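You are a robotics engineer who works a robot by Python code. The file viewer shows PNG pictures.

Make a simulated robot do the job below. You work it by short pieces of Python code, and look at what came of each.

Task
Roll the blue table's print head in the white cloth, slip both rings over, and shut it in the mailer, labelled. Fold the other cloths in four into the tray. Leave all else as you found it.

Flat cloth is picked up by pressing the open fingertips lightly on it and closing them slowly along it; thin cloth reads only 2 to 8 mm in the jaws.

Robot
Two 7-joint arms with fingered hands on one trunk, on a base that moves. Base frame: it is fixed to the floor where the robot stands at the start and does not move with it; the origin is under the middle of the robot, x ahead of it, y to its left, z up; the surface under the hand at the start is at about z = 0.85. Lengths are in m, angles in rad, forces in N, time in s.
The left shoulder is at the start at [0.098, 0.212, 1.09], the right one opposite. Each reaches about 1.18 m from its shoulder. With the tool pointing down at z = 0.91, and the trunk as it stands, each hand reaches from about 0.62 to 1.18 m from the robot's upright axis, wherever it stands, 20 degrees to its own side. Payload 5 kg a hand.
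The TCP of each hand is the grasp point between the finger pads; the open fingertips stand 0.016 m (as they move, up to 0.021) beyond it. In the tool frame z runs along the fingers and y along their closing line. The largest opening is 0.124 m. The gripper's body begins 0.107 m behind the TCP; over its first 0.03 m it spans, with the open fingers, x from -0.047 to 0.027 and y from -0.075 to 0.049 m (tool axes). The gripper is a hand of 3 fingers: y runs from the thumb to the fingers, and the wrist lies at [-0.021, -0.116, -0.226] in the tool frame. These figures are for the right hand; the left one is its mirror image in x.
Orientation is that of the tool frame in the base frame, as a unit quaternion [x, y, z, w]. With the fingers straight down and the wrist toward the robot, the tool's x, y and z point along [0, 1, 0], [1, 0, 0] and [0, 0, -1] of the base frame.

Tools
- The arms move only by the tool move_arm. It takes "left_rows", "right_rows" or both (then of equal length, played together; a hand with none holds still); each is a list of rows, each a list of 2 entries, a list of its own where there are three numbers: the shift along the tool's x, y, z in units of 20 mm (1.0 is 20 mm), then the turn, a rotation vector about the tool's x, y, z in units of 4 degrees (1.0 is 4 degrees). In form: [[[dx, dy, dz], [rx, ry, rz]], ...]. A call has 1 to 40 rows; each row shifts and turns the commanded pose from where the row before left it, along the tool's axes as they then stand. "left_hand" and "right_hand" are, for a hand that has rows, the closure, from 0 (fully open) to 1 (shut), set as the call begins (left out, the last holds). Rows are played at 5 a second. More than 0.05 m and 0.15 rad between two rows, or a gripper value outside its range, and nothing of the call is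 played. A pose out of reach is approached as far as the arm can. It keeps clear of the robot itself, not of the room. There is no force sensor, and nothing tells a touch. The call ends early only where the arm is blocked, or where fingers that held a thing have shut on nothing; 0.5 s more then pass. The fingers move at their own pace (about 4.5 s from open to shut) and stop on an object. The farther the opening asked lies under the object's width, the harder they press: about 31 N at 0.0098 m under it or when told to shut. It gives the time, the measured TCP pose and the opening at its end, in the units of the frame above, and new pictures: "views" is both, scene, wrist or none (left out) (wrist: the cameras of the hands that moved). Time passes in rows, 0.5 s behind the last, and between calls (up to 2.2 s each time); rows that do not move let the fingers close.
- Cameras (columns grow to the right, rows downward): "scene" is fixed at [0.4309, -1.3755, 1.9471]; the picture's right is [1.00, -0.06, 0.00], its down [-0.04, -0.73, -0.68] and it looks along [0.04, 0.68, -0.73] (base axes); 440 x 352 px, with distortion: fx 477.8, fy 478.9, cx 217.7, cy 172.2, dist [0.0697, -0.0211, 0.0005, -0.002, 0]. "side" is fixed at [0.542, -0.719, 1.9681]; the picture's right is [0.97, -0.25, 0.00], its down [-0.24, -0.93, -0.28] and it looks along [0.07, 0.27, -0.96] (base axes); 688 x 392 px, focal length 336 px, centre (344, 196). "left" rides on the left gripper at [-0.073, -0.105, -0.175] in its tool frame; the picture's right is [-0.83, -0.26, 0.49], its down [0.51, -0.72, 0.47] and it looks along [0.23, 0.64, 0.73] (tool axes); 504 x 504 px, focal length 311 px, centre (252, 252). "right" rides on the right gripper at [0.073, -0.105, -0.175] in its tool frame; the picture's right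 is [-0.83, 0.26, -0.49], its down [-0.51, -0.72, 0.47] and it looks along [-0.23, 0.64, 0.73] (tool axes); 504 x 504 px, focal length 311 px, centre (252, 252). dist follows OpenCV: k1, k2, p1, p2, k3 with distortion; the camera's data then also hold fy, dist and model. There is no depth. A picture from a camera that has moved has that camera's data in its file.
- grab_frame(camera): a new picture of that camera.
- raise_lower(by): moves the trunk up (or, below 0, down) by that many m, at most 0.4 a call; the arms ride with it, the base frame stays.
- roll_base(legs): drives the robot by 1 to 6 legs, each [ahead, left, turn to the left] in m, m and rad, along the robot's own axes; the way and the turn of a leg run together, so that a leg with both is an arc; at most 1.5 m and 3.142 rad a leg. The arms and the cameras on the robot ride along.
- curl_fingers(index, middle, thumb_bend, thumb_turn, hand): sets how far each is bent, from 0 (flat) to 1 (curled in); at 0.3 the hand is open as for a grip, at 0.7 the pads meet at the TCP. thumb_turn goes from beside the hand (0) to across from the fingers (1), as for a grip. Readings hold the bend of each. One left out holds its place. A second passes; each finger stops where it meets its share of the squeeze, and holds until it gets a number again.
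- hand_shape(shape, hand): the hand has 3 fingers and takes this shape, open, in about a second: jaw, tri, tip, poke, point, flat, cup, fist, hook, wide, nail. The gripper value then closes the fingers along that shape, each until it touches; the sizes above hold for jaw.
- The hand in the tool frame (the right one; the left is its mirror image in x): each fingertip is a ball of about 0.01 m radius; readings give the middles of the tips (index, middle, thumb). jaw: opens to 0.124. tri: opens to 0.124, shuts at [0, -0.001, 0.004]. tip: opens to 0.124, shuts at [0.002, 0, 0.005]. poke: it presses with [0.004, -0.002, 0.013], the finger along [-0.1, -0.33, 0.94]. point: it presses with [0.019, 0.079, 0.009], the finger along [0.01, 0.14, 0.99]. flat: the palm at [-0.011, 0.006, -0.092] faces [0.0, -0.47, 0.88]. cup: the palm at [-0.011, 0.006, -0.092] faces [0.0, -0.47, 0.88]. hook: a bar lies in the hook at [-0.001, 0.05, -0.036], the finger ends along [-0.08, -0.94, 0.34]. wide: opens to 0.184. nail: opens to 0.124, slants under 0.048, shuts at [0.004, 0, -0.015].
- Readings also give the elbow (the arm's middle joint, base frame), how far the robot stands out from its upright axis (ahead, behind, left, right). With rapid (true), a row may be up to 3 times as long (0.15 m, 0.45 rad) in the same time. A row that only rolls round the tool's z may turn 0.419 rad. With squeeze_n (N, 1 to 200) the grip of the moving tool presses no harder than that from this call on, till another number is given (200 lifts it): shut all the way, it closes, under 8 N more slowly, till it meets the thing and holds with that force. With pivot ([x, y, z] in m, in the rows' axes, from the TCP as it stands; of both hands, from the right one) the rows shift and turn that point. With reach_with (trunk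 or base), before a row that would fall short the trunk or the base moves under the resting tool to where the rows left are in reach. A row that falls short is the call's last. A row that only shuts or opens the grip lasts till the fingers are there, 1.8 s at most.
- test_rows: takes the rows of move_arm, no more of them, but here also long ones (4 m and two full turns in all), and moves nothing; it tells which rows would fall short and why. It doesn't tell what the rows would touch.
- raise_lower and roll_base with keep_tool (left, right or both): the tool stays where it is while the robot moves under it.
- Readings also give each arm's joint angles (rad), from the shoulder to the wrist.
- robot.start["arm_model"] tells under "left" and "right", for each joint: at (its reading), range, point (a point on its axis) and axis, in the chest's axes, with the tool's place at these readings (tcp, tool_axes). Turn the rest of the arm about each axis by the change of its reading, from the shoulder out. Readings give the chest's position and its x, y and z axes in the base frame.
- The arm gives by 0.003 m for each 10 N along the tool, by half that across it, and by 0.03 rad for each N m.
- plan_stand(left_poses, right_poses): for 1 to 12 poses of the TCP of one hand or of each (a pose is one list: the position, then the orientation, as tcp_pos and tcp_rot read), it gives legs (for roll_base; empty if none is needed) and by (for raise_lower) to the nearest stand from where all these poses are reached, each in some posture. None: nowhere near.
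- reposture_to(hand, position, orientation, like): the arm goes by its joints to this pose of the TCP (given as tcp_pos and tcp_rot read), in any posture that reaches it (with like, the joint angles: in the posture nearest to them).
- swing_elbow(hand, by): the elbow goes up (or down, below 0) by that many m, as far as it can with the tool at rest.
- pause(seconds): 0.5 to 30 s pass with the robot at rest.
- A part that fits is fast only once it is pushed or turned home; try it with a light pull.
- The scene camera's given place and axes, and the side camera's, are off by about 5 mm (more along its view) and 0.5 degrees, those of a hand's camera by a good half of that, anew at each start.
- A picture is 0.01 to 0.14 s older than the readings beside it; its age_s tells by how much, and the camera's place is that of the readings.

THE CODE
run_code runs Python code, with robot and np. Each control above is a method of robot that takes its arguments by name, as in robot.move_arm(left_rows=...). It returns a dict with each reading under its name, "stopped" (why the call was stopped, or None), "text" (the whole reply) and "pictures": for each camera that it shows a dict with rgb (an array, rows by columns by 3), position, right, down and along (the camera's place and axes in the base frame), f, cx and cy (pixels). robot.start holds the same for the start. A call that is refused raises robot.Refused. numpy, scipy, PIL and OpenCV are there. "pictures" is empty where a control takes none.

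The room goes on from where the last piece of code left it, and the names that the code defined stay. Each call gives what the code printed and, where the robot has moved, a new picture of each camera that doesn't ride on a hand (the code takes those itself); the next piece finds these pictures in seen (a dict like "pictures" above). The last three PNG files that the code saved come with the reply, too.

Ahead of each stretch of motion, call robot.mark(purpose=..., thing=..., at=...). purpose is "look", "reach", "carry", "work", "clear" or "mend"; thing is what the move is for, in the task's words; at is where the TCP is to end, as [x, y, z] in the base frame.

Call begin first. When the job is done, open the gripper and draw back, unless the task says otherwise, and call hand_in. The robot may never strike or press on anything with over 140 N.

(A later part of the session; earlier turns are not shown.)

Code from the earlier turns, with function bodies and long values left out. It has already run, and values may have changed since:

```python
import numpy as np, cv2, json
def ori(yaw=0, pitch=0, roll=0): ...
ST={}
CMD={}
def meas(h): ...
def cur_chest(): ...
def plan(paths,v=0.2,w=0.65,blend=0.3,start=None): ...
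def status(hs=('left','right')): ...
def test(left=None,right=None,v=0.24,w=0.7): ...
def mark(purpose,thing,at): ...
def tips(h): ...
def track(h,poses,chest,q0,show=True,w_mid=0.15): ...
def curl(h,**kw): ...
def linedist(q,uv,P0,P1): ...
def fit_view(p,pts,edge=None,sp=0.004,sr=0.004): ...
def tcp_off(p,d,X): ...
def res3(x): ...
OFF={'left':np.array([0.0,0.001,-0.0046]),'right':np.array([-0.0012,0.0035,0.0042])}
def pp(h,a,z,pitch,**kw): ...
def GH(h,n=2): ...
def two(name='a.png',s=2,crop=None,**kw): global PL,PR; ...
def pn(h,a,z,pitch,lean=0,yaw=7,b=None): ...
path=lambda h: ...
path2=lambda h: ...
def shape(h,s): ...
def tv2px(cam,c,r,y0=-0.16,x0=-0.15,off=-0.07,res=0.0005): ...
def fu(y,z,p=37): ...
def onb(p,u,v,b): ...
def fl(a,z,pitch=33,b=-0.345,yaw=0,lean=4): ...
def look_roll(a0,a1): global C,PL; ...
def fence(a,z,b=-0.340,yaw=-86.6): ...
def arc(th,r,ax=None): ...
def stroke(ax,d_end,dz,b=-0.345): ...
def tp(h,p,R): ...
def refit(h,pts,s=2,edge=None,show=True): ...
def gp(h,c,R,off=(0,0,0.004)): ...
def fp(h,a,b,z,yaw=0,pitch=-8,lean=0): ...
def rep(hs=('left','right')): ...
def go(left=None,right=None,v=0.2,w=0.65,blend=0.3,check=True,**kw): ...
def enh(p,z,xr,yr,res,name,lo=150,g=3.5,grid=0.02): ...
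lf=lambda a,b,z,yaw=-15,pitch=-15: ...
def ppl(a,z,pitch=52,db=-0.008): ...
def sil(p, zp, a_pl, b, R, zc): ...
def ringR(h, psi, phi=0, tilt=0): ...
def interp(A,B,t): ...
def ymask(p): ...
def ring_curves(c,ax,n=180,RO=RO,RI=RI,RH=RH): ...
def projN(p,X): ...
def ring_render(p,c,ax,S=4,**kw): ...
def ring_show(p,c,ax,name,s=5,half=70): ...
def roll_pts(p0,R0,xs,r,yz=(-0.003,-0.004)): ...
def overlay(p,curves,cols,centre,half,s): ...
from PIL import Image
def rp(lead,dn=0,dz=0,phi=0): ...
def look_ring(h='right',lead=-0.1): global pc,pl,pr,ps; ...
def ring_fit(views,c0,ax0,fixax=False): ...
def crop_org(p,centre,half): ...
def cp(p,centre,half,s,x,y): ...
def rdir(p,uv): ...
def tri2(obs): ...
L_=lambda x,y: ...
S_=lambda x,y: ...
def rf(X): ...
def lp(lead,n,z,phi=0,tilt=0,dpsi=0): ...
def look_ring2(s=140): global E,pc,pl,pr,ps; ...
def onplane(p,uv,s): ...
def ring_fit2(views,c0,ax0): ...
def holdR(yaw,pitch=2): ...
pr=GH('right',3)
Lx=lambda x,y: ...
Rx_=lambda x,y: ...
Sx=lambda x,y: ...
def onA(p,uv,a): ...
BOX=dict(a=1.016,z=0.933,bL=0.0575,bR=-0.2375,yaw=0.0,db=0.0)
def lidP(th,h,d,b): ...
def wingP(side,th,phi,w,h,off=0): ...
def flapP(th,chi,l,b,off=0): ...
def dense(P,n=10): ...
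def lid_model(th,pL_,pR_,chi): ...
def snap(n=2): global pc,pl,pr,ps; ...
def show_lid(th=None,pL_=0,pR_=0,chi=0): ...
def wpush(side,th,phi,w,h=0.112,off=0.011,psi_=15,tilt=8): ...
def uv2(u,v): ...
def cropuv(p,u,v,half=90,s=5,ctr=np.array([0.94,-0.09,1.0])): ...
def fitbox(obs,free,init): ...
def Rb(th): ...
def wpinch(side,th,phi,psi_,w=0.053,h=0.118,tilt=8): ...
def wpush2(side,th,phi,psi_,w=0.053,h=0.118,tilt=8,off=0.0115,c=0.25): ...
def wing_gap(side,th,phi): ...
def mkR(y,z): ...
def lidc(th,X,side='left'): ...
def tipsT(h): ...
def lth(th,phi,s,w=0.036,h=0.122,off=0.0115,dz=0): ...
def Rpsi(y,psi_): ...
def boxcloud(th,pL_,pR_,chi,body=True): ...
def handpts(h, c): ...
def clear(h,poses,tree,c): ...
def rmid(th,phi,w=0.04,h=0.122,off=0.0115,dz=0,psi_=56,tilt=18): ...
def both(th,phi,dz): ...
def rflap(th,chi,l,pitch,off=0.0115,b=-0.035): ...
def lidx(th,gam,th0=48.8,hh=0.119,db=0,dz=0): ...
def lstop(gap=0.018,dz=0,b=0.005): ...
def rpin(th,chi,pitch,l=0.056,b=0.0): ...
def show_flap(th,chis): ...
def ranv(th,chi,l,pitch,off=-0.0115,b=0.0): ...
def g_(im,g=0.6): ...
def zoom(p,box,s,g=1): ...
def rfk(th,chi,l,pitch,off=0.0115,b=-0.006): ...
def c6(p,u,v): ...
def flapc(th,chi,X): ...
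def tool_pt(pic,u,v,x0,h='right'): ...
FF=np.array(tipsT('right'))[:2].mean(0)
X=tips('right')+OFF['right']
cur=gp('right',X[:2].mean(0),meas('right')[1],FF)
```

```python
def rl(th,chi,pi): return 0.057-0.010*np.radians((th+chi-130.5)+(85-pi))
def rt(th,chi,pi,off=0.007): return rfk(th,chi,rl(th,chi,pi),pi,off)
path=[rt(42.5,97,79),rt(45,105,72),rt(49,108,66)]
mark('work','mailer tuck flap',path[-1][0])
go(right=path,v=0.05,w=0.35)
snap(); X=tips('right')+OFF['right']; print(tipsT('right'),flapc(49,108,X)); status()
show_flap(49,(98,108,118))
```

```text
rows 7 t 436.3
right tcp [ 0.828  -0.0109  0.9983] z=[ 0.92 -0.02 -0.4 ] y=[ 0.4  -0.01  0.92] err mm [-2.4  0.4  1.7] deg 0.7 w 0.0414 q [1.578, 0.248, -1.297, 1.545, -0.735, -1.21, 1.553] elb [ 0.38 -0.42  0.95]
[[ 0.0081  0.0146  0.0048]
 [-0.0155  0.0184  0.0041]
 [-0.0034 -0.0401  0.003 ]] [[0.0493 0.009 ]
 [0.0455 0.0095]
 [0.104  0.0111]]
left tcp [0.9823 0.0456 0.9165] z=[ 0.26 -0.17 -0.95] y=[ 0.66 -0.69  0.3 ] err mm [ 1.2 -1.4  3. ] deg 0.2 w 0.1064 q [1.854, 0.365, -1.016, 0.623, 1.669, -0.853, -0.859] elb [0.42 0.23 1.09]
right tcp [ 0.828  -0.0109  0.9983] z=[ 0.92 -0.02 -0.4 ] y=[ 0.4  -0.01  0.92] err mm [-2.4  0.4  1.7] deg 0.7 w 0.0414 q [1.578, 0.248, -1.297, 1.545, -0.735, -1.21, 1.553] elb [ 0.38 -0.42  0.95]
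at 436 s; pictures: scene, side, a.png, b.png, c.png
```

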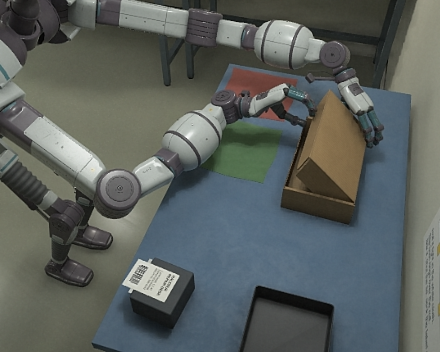

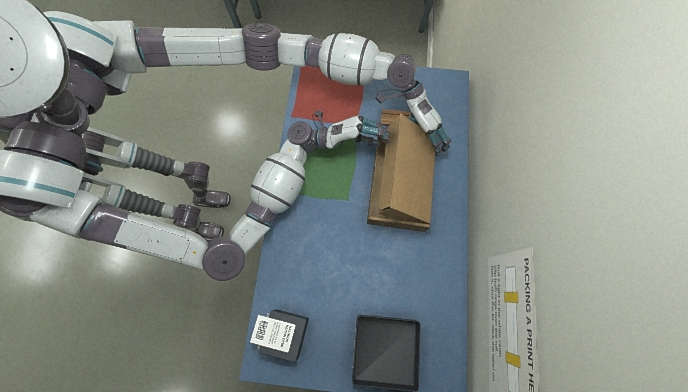

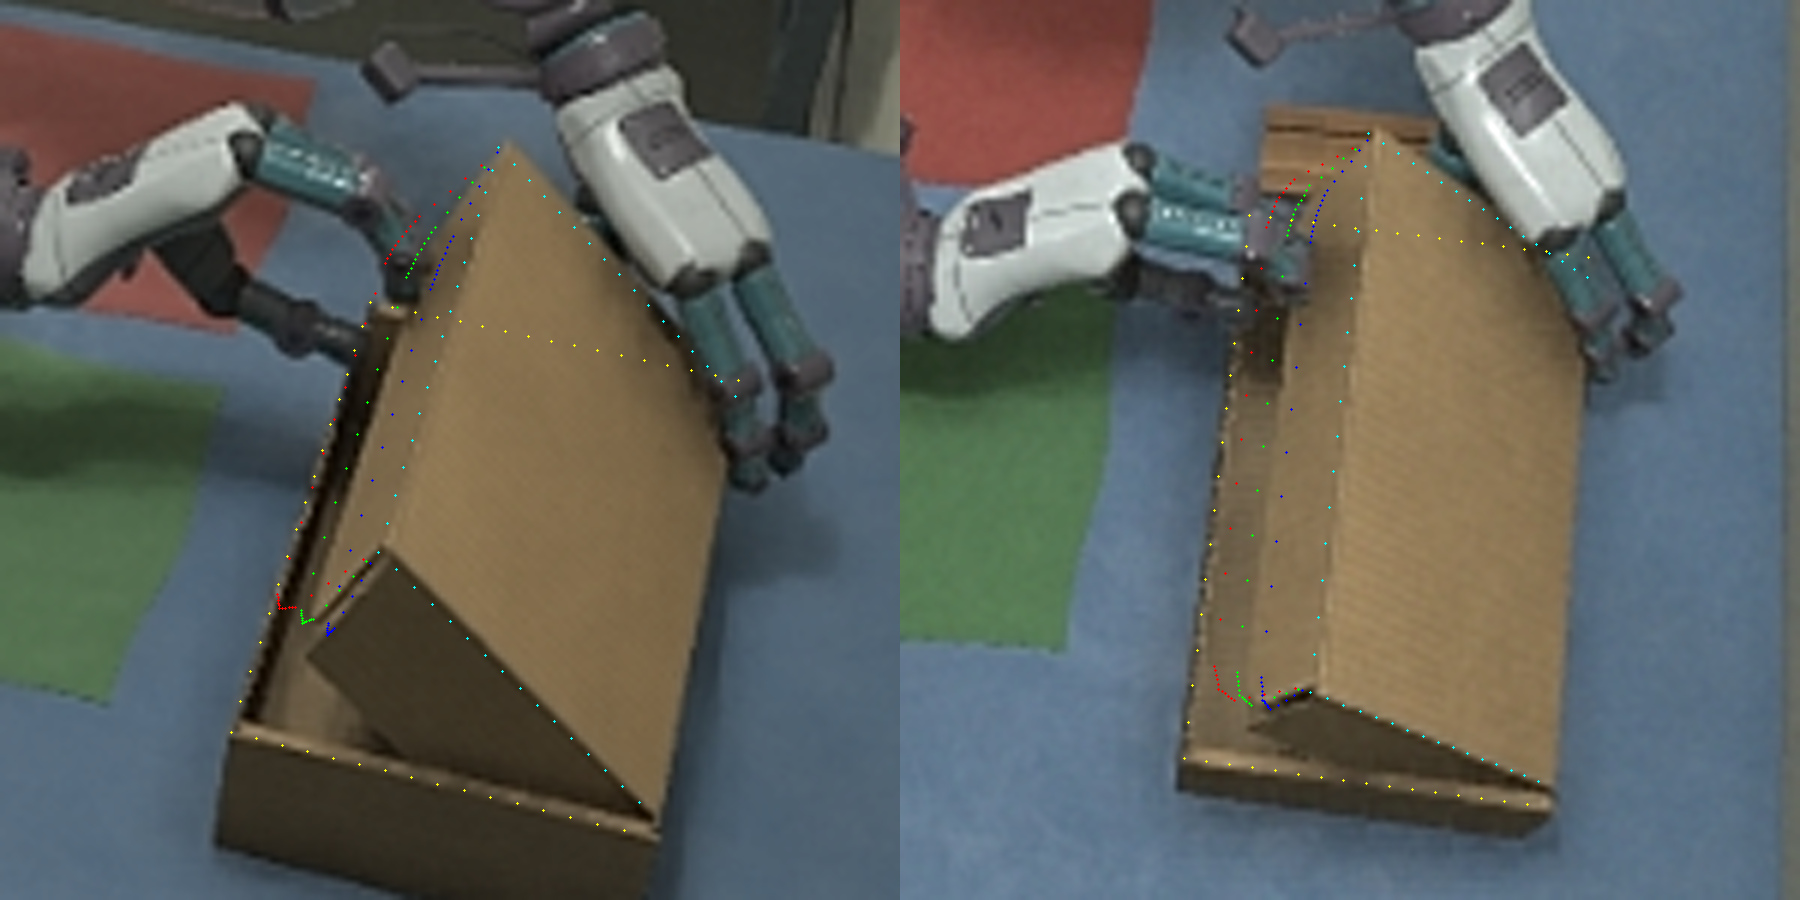

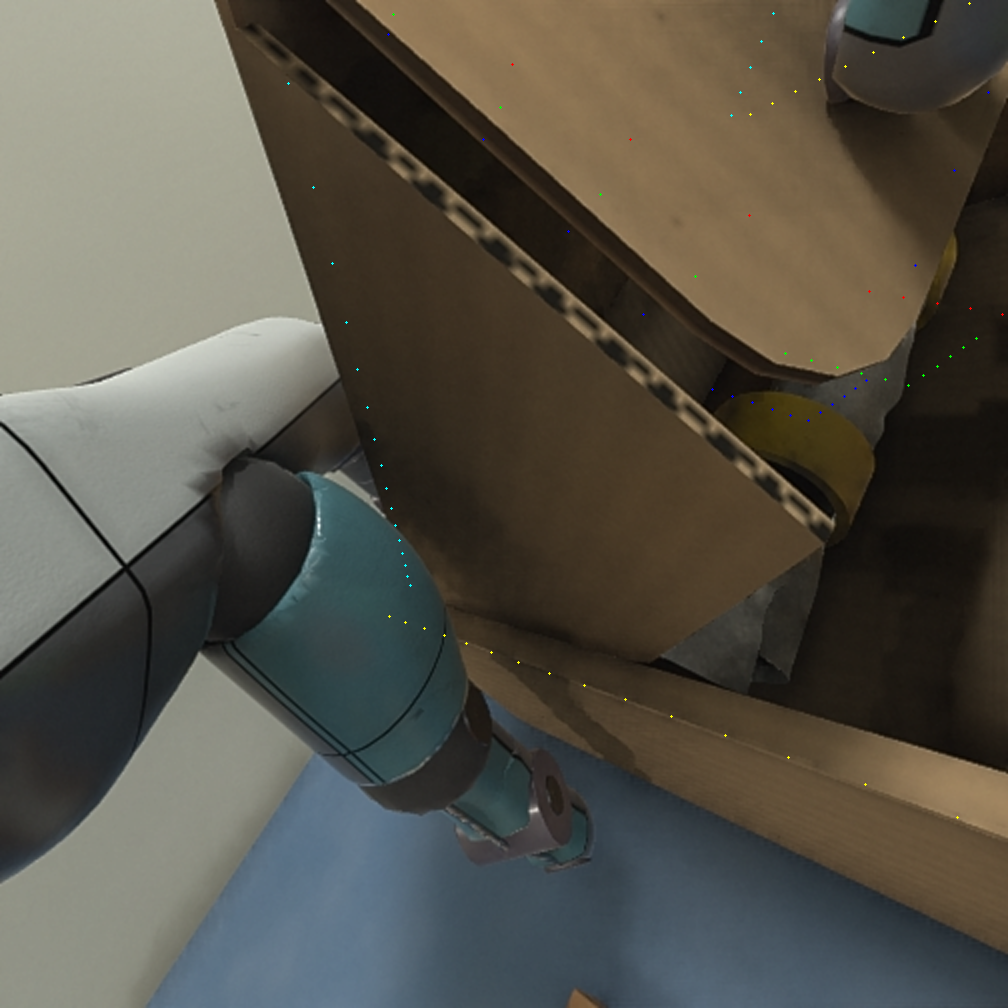

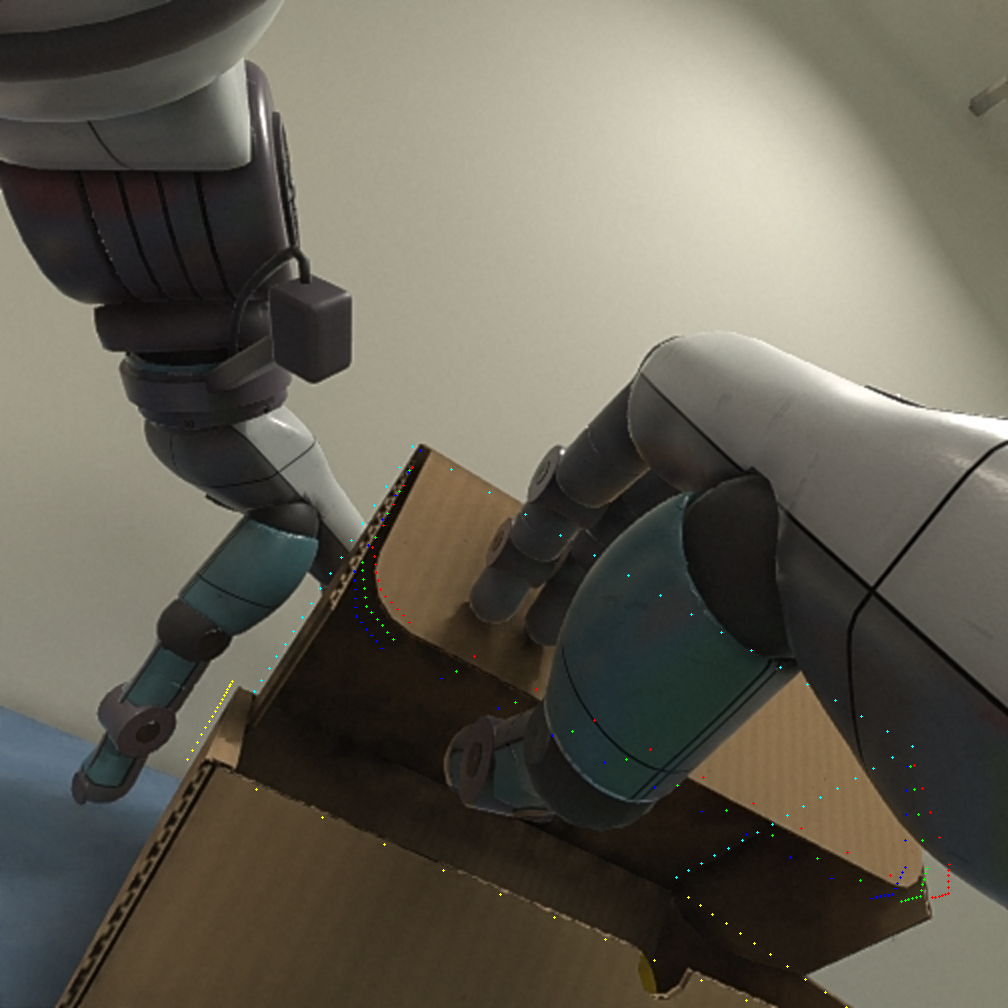

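```python
path=[rt(56,109,60),rt(63,109,58)]
mark('work','mailer tuck flap',path[-1][0])
go(right=path,v=0.06,w=0.35)
snap(); X=tips('right')+OFF['right']; print(tipsT('right'),flapc(63,109,X)); status()
show_flap(62,(99,109,119))
```

```text
rows 5 t 437.8
right tcp [ 0.8148 -0.0115  0.9585] z=[ 0.85 -0.03 -0.53] y=[ 0.53 -0.01  0.85] err mm [-0.5 -0.7  0. ] deg 0.3 w 0.0422 q [1.553, 0.251, -1.279, 1.581, -0.595, -1.236, 1.466] elb [ 0.38 -0.43  0.94]
[[ 0.0078  0.0163  0.0045]
 [-0.0156  0.0171  0.0031]
 [-0.0034 -0.0401  0.003 ]] [[0.0447 0.0064]
 [0.0433 0.0074]
 [0.0956 0.0306]]
left tcp [0.9823 0.0459 0.9166] z=[ 0.26 -0.17 -0.95] y=[ 0.66 -0.69  0.3 ] err mm [ 1.1 -1.   3.1] deg 0.2 w 0.1064 q [1.855, 0.367, -1.014, 0.623, 1.67, -0.859, -0.86] elb [0.42 0.23 1.09]
right tcp [ 0.8148 -0.0115  0.9585] z=[ 0.85 -0.03 -0.53] y=[ 0.53 -0.01  0.85] err mm [-0.5 -0.7  0. ] deg 0.3 w 0.0422 q [1.553, 0.251, -1.279, 1.581, -0.595, -1.236, 1.466] elb [ 0.38 -0.43  0.94]
at 438 s; pictures: scene, side, a.png, b.png, c.png
```

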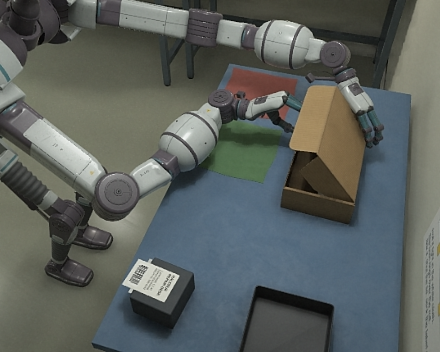

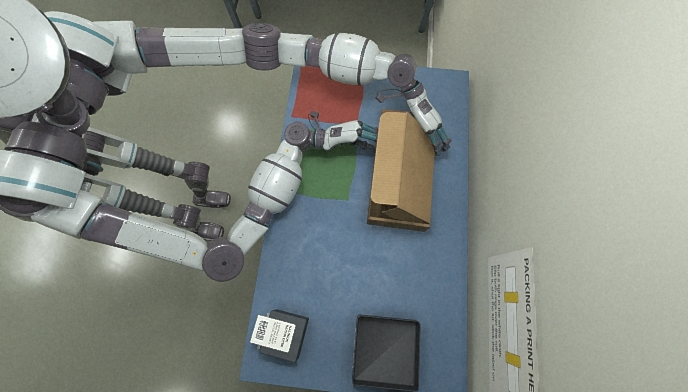

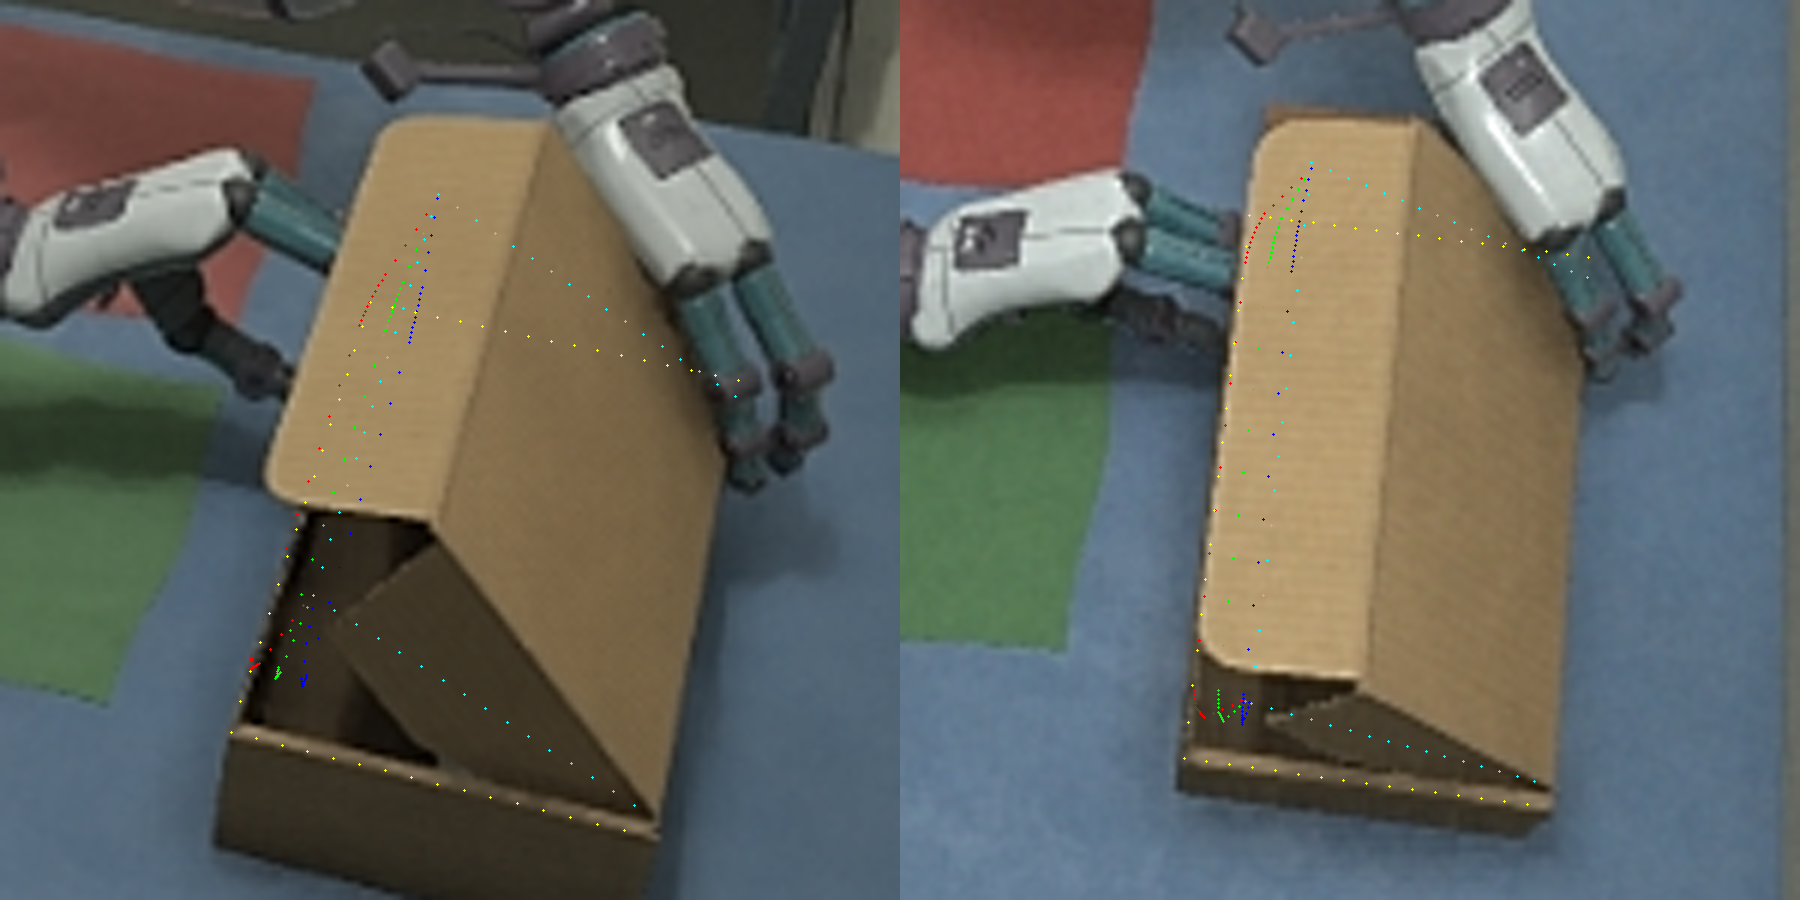

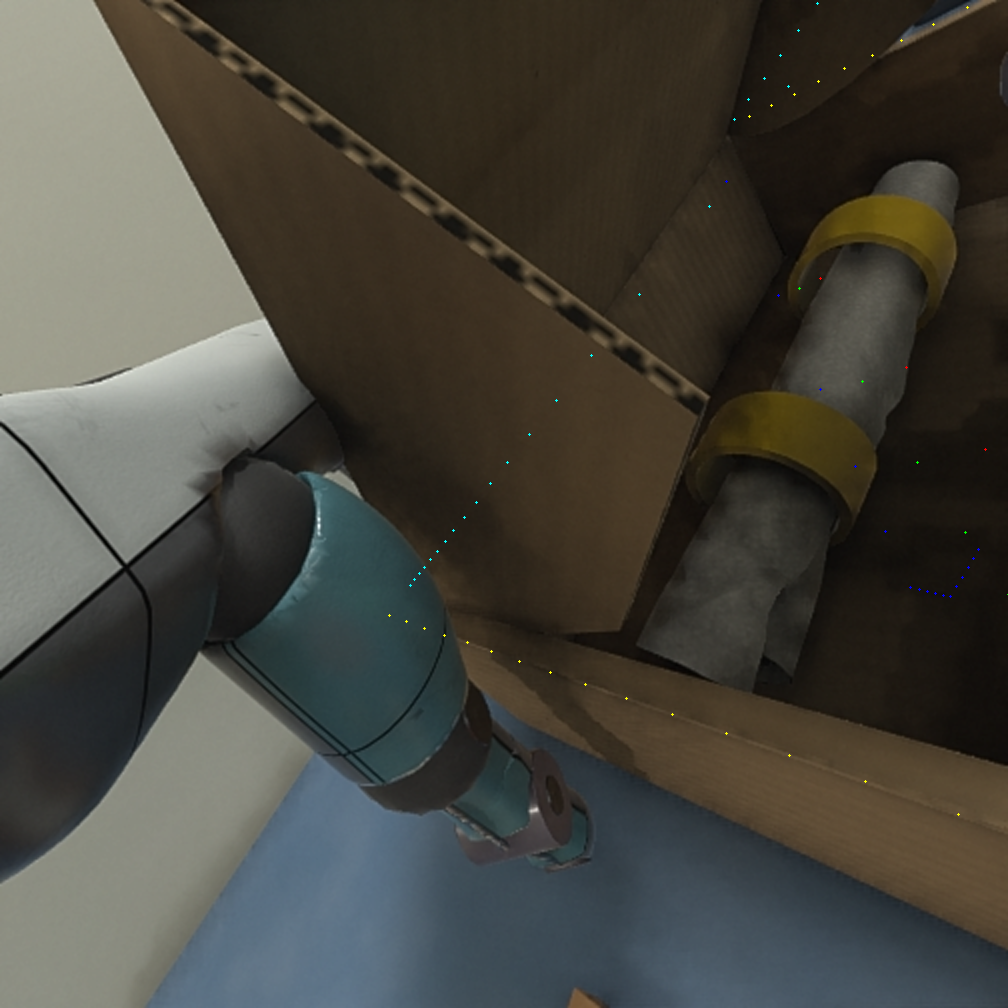

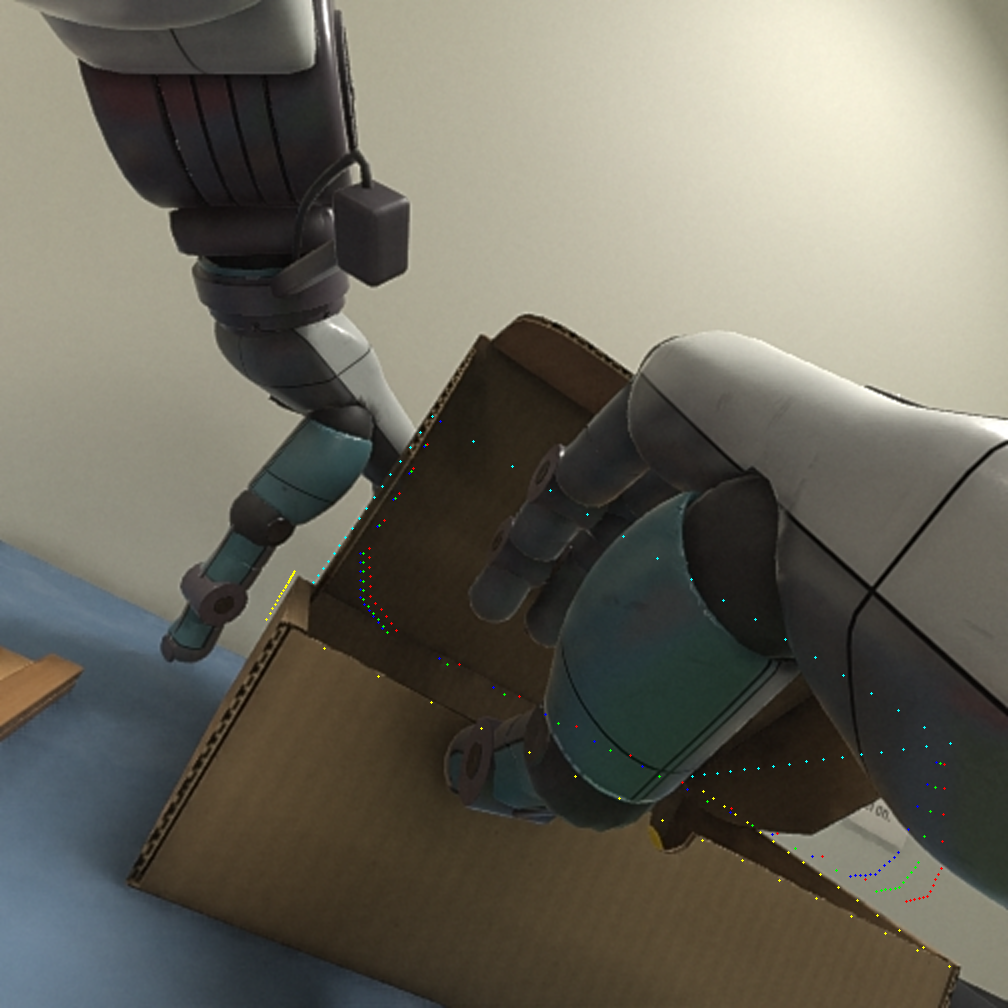

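```python
show_flap(41,(50,57,64))
S_=0.072
def rpz(th,chi,l,off=0.007,b=-0.008,s=S_,df=-0.011,pitch=None):
    # thumb on the flap, fingers on the lid top
    c=np.radians(chi); ht=0.19+l*np.cos(c)+off*np.sin(c); dt=l*np.sin(c)-off*np.cos(c)
    dd=dt-df; dh=np.sqrt(max(s*s-dd*dd,1e-9)); de=np.degrees(np.arctan2(dh,dd))
    R=ori(BOX['yaw'],th-de if pitch is None else pitch,0)
    return gp('right',lidP(th,ht,dt,b),R,(0,-s/2,0.004)),ht-dh,th-de
for th,chi,l,off in[(41,56,0.056,0.0115),(44,70,0.054,0.010),(49,88,0.052,0.008),(54,104,0.050,0.007),(60,109,0.050,0.007),(69,109,0.050,0.007)]:
    (p,R),hf,pi=rpz(th,chi,l,off); print(th,chi,p.round(4),round(hf,4),round(pi,1),'wrist',(p+R@np.array([-0.021,-0.116,-0.226])).round(3))
```

```text
41 56 [ 0.8634 -0.0187  1.0765] 0.18 -3.9 wrist [ 0.762 -0.036  1.31 ]
44 70 [ 0.8586 -0.0185  1.0599] 0.1756 8.1 wrist [ 0.711 -0.035  1.267]
49 88 [ 0.8568 -0.0185  1.0349] 0.1644 19.5 wrist [ 0.671 -0.033  1.209]
54 104 [ 0.8618 -0.0186  1.0123] 0.1468 22.2 wrist [ 0.668 -0.033  1.178]
60 109 [ 0.8581 -0.0185  0.9943] 0.1414 27.3 wrist [ 0.651 -0.033  1.142]
69 109 [ 0.8494 -0.0182  0.9699] 0.1414 36.3 wrist [ 0.622 -0.032  1.084]
at 438 s; pictures: a.png, b.png, c.png
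```

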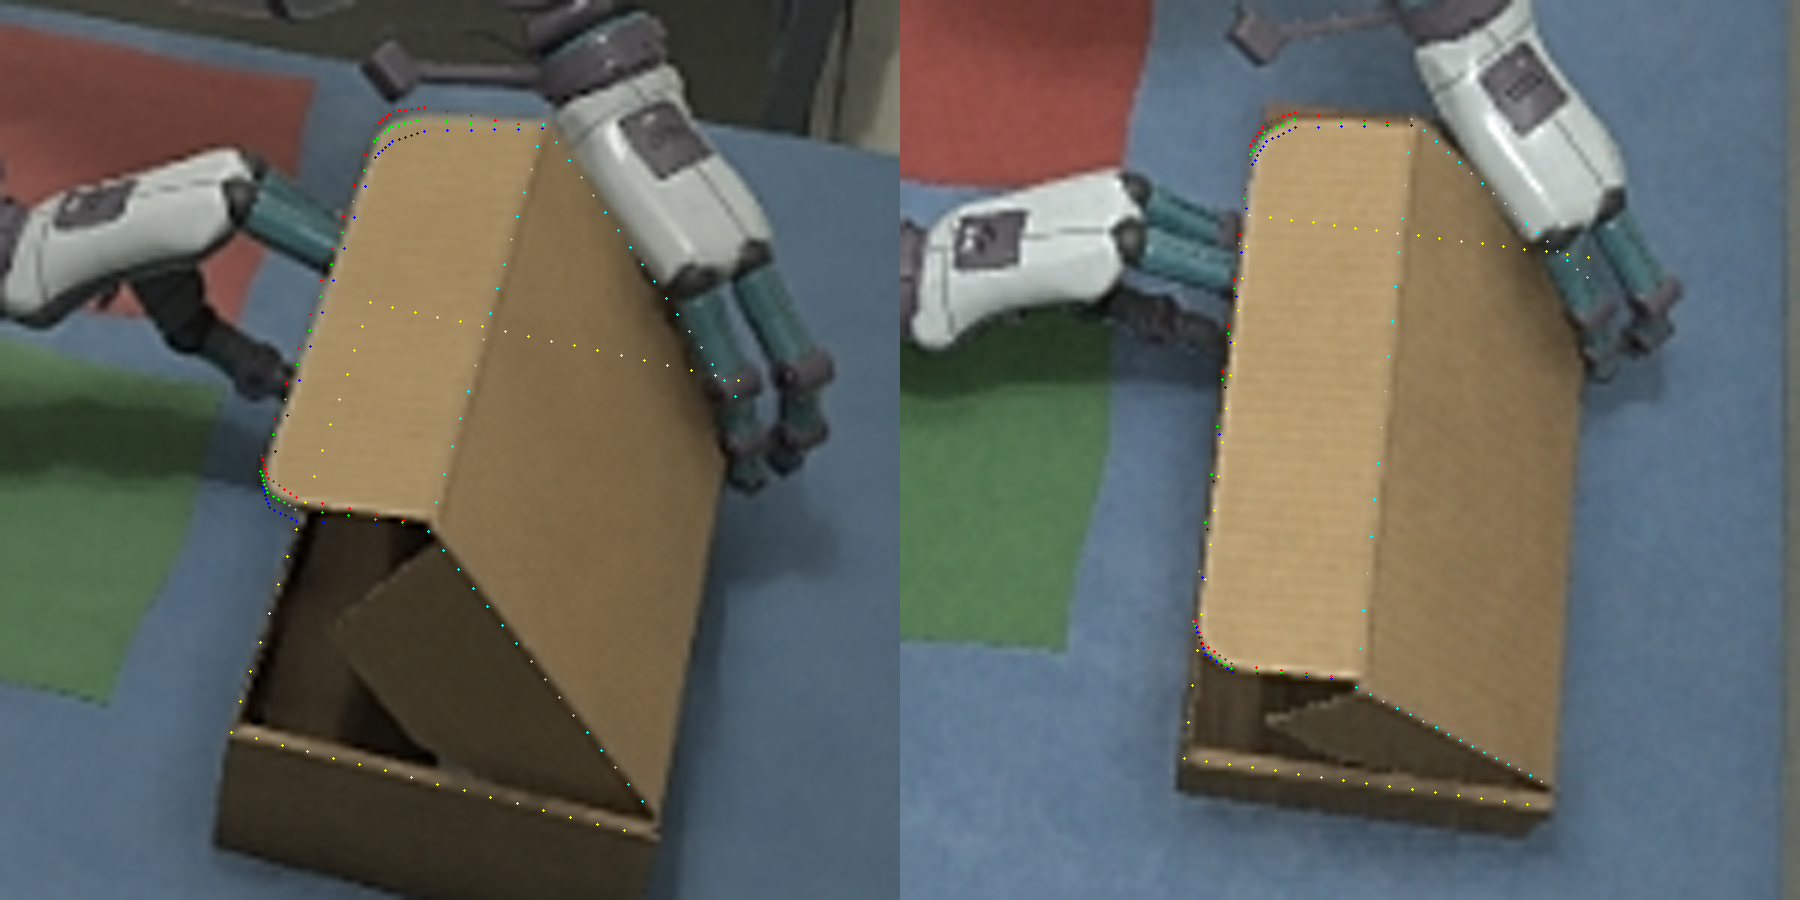

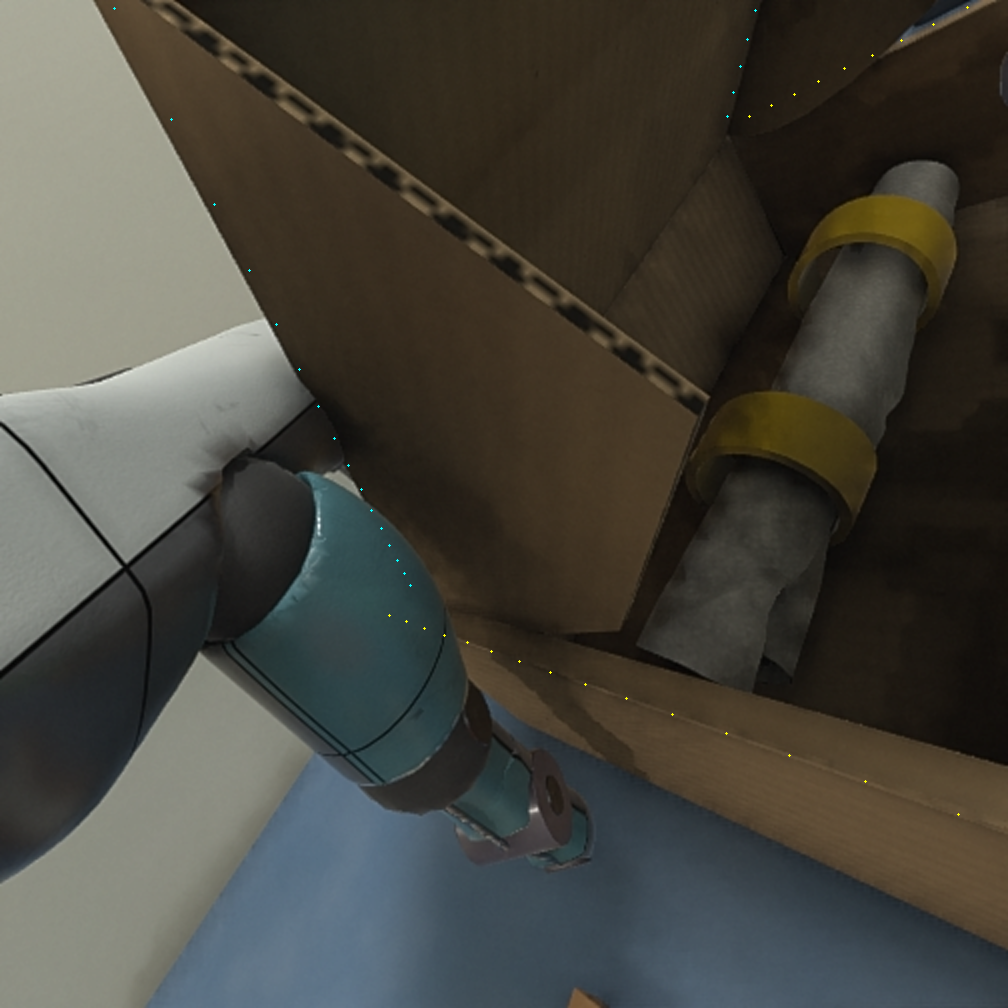

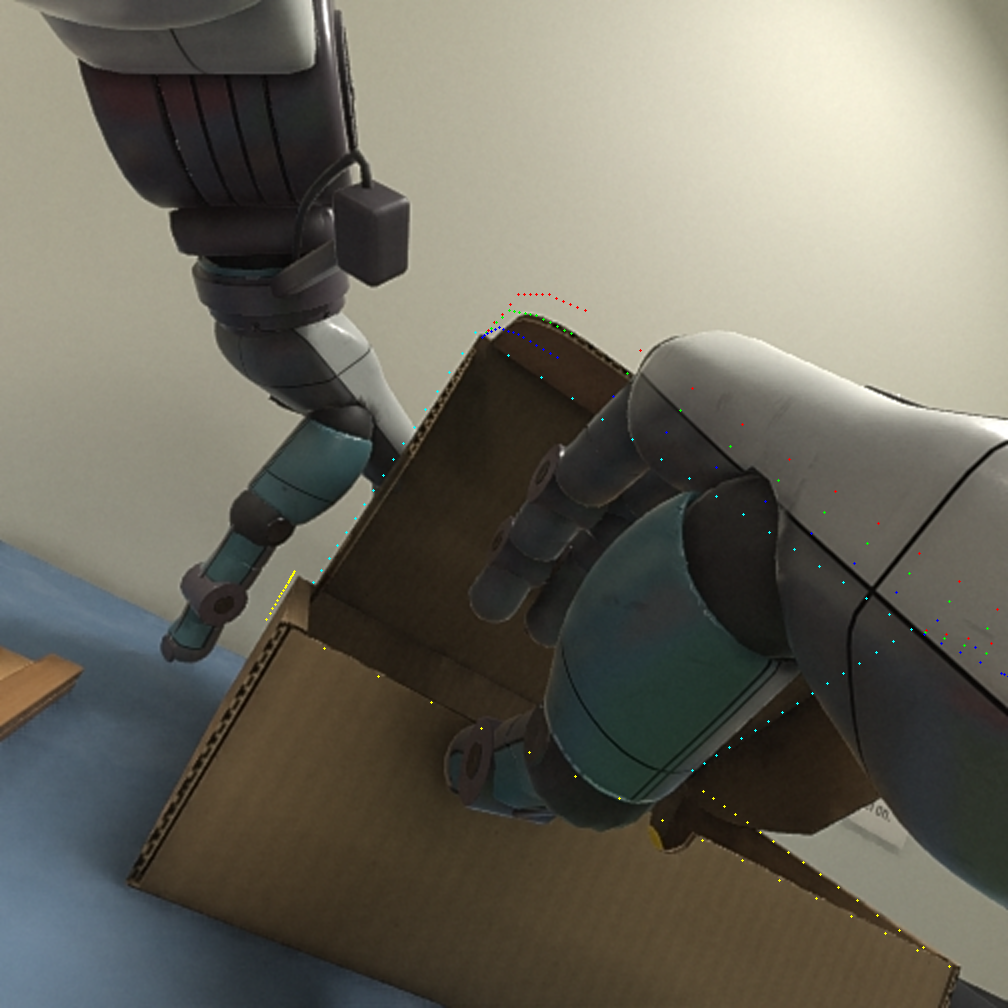

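```python
S_=0.069; cJ=1-(S_/2-0.0105)/0.0618; print(cJ)
def RZ(th,chi,l,off=0.007,**k): return rpz(th,chi,l,off,s=S_,**k)[0]
Y=BOX['yaw']
c0=RZ(41,56,0.055,0.0115,pitch=4)
way=[(np.array([0.765,-0.012,0.985]),ori(Y,52,0)),(np.array([0.745,-0.015,1.06]),ori(Y,32,0)),(np.array([0.785,-0.017,1.112]),ori(Y,16,0)),(c0[0]+np.array([-0.008,0,0.016]),ori(Y,5,0)),c0]
push=[RZ(44,70,0.054,0.010),RZ(49,88,0.052,0.008),RZ(55,105,0.050,0.007)]
P=plan({'right':way},0.15,0.6,0.3)['right']
tree=boxcloud(41,90,90,56)
print(clear('right',P,tree,cJ))
test(right=way+push+[RZ(69,109,0.05)])
track('right',plan({'right':way+push+[RZ(69,109,0.05)]},0.15,0.6,0)['right'][::2],cur_chest(),q0=ST['right_joint angles'])
for th,chi,l in[(44,70,0.054),(49,88,0.052),(55,105,0.05),(62,109,0.05),(69,109,0.05)]:
    ps_,hf,pi=rpz(th,chi,l,s=S_); print(th,chi,round(hf,4),round(pi,1))
```

```text
0.6116504854368932
[(13, 24), (28, 20), (27, 4), (19, 3), (15, 0), (17, 0), (24, 0), (35, 0), (32, 0), (19, 24), (6, 0), (-1, 24)]
test(13 rows, step 1): every row is in reach
right fingertips at the last pose, as now bent (base frame): [[0.804, -0.311, 0.977], [0.794, -0.333, 0.979], [0.759, -0.304, 0.942]]
r [ 0.79 -0.01  0.97] err 0.000 q [ 1.54  0.26 -1.24  1.67 -0.52 -1.29  1.38] marg 0.66 j2 elb [ 0.37 -0.43  0.94] wr [ 0.54 -0.02  1.01]
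r [ 0.76 -0.01  1.01] err 0.000 q [ 1.56  0.25 -1.13  1.78 -0.28 -1.43  1.18] marg 0.58 j6 elb [ 0.38 -0.43  0.95] wr [ 0.52 -0.03  1.09]
r [ 0.75 -0.02  1.06] err 0.000 q [ 1.66  0.19 -1.    1.77  0.03 -1.59  1.03] marg 0.42 j6 elb [ 0.41 -0.4   0.99] wr [ 0.53 -0.03  1.2 ]
r [ 0.78 -0.02  1.11] err 0.000 q [ 1.8   0.13 -0.92  1.55  0.31 -1.66  0.92] marg 0.35 j6 elb [ 0.43 -0.37  1.06] wr [ 0.6  -0.03  1.29]
r [ 0.84 -0.02  1.1 ] err 0.000 q [ 1.91  0.07 -0.93  1.24  0.49 -1.59  0.85] marg 0.42 j6 elb [ 0.45 -0.35  1.11] wr [ 0.69 -0.03  1.31]
r [ 0.86 -0.02  1.07] err 0.000 q [ 1.89  0.08 -0.98  1.2   0.47 -1.5   0.87] marg 0.48 j2 elb [ 0.44 -0.35  1.1 ] wr [ 0.71 -0.04  1.27]
r [ 0.85 -0.02  1.04] err 0.000 q [ 1.82  0.17 -1.09  1.4   0.27 -1.39  1.03] marg 0.57 j2 elb [ 0.43 -0.39  1.06] wr [ 0.66 -0.03  1.2 ]
r [ 0.85 -0.02  0.99] err 0.000 q [ 1.72  0.21 -1.17  1.48  0.03 -1.29  1.18] marg 0.61 j2 elb [ 0.42 -0.41  1.02] wr [ 0.63 -0.03  1.12]
44 70 0.1799 13.3
49 88 0.1701 24.4
55 105 0.1518 27.3
62 109 0.1473 33.4
69 109 0.1473 40.4
at 438 s; pictures: scene, side
```

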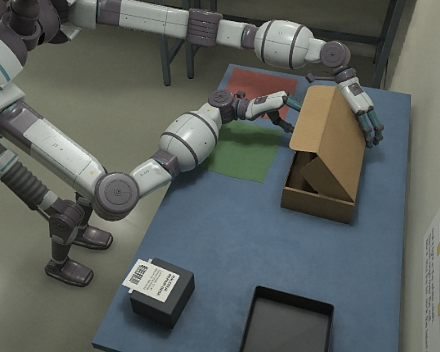

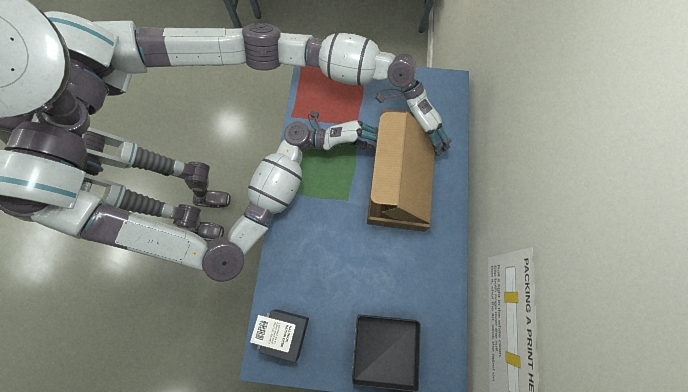

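```python
mark('mend','mailer tuck flap',c0[0])
go(right=way,v=[0.15,0.18,0.18,0.15,0.06],w=0.6,rh=cJ,squeeze_n=60)
print(tipsT('right'))
snap(); X=tips('right')+OFF['right']; print(flapc(41,56,X),lidc(41,X))
show_flap(41,(50,57,64))
```

```text
rows 13 t 441.0
right tcp [ 0.8617 -0.0183  1.0819] z=[ 0.07 -0.   -1.  ] y=[ 1.   -0.03  0.07] err mm [-0.7  0.4  0.4] deg 0.1 w 0.0468 q [1.904, 0.014, -0.874, 1.093, 0.475, -1.553, 0.761] elb [ 0.45 -0.32  1.11]
[[ 0.0087  0.0332  0.0052]
 [-0.0161  0.0345  0.0043]
 [ 0.0006 -0.0351  0.0039]]
[[-0.0119  0.0073]
 [-0.0133  0.0081]
 [ 0.0562  0.0121]] [[ 0.18934159 -0.01395294 -0.05646056]
 [ 0.18931548 -0.01556295 -0.08125869]
 [ 0.23143176  0.03985151 -0.06456539]]
at 441 s; pictures: scene, side, a.png, b.png, c.png
```

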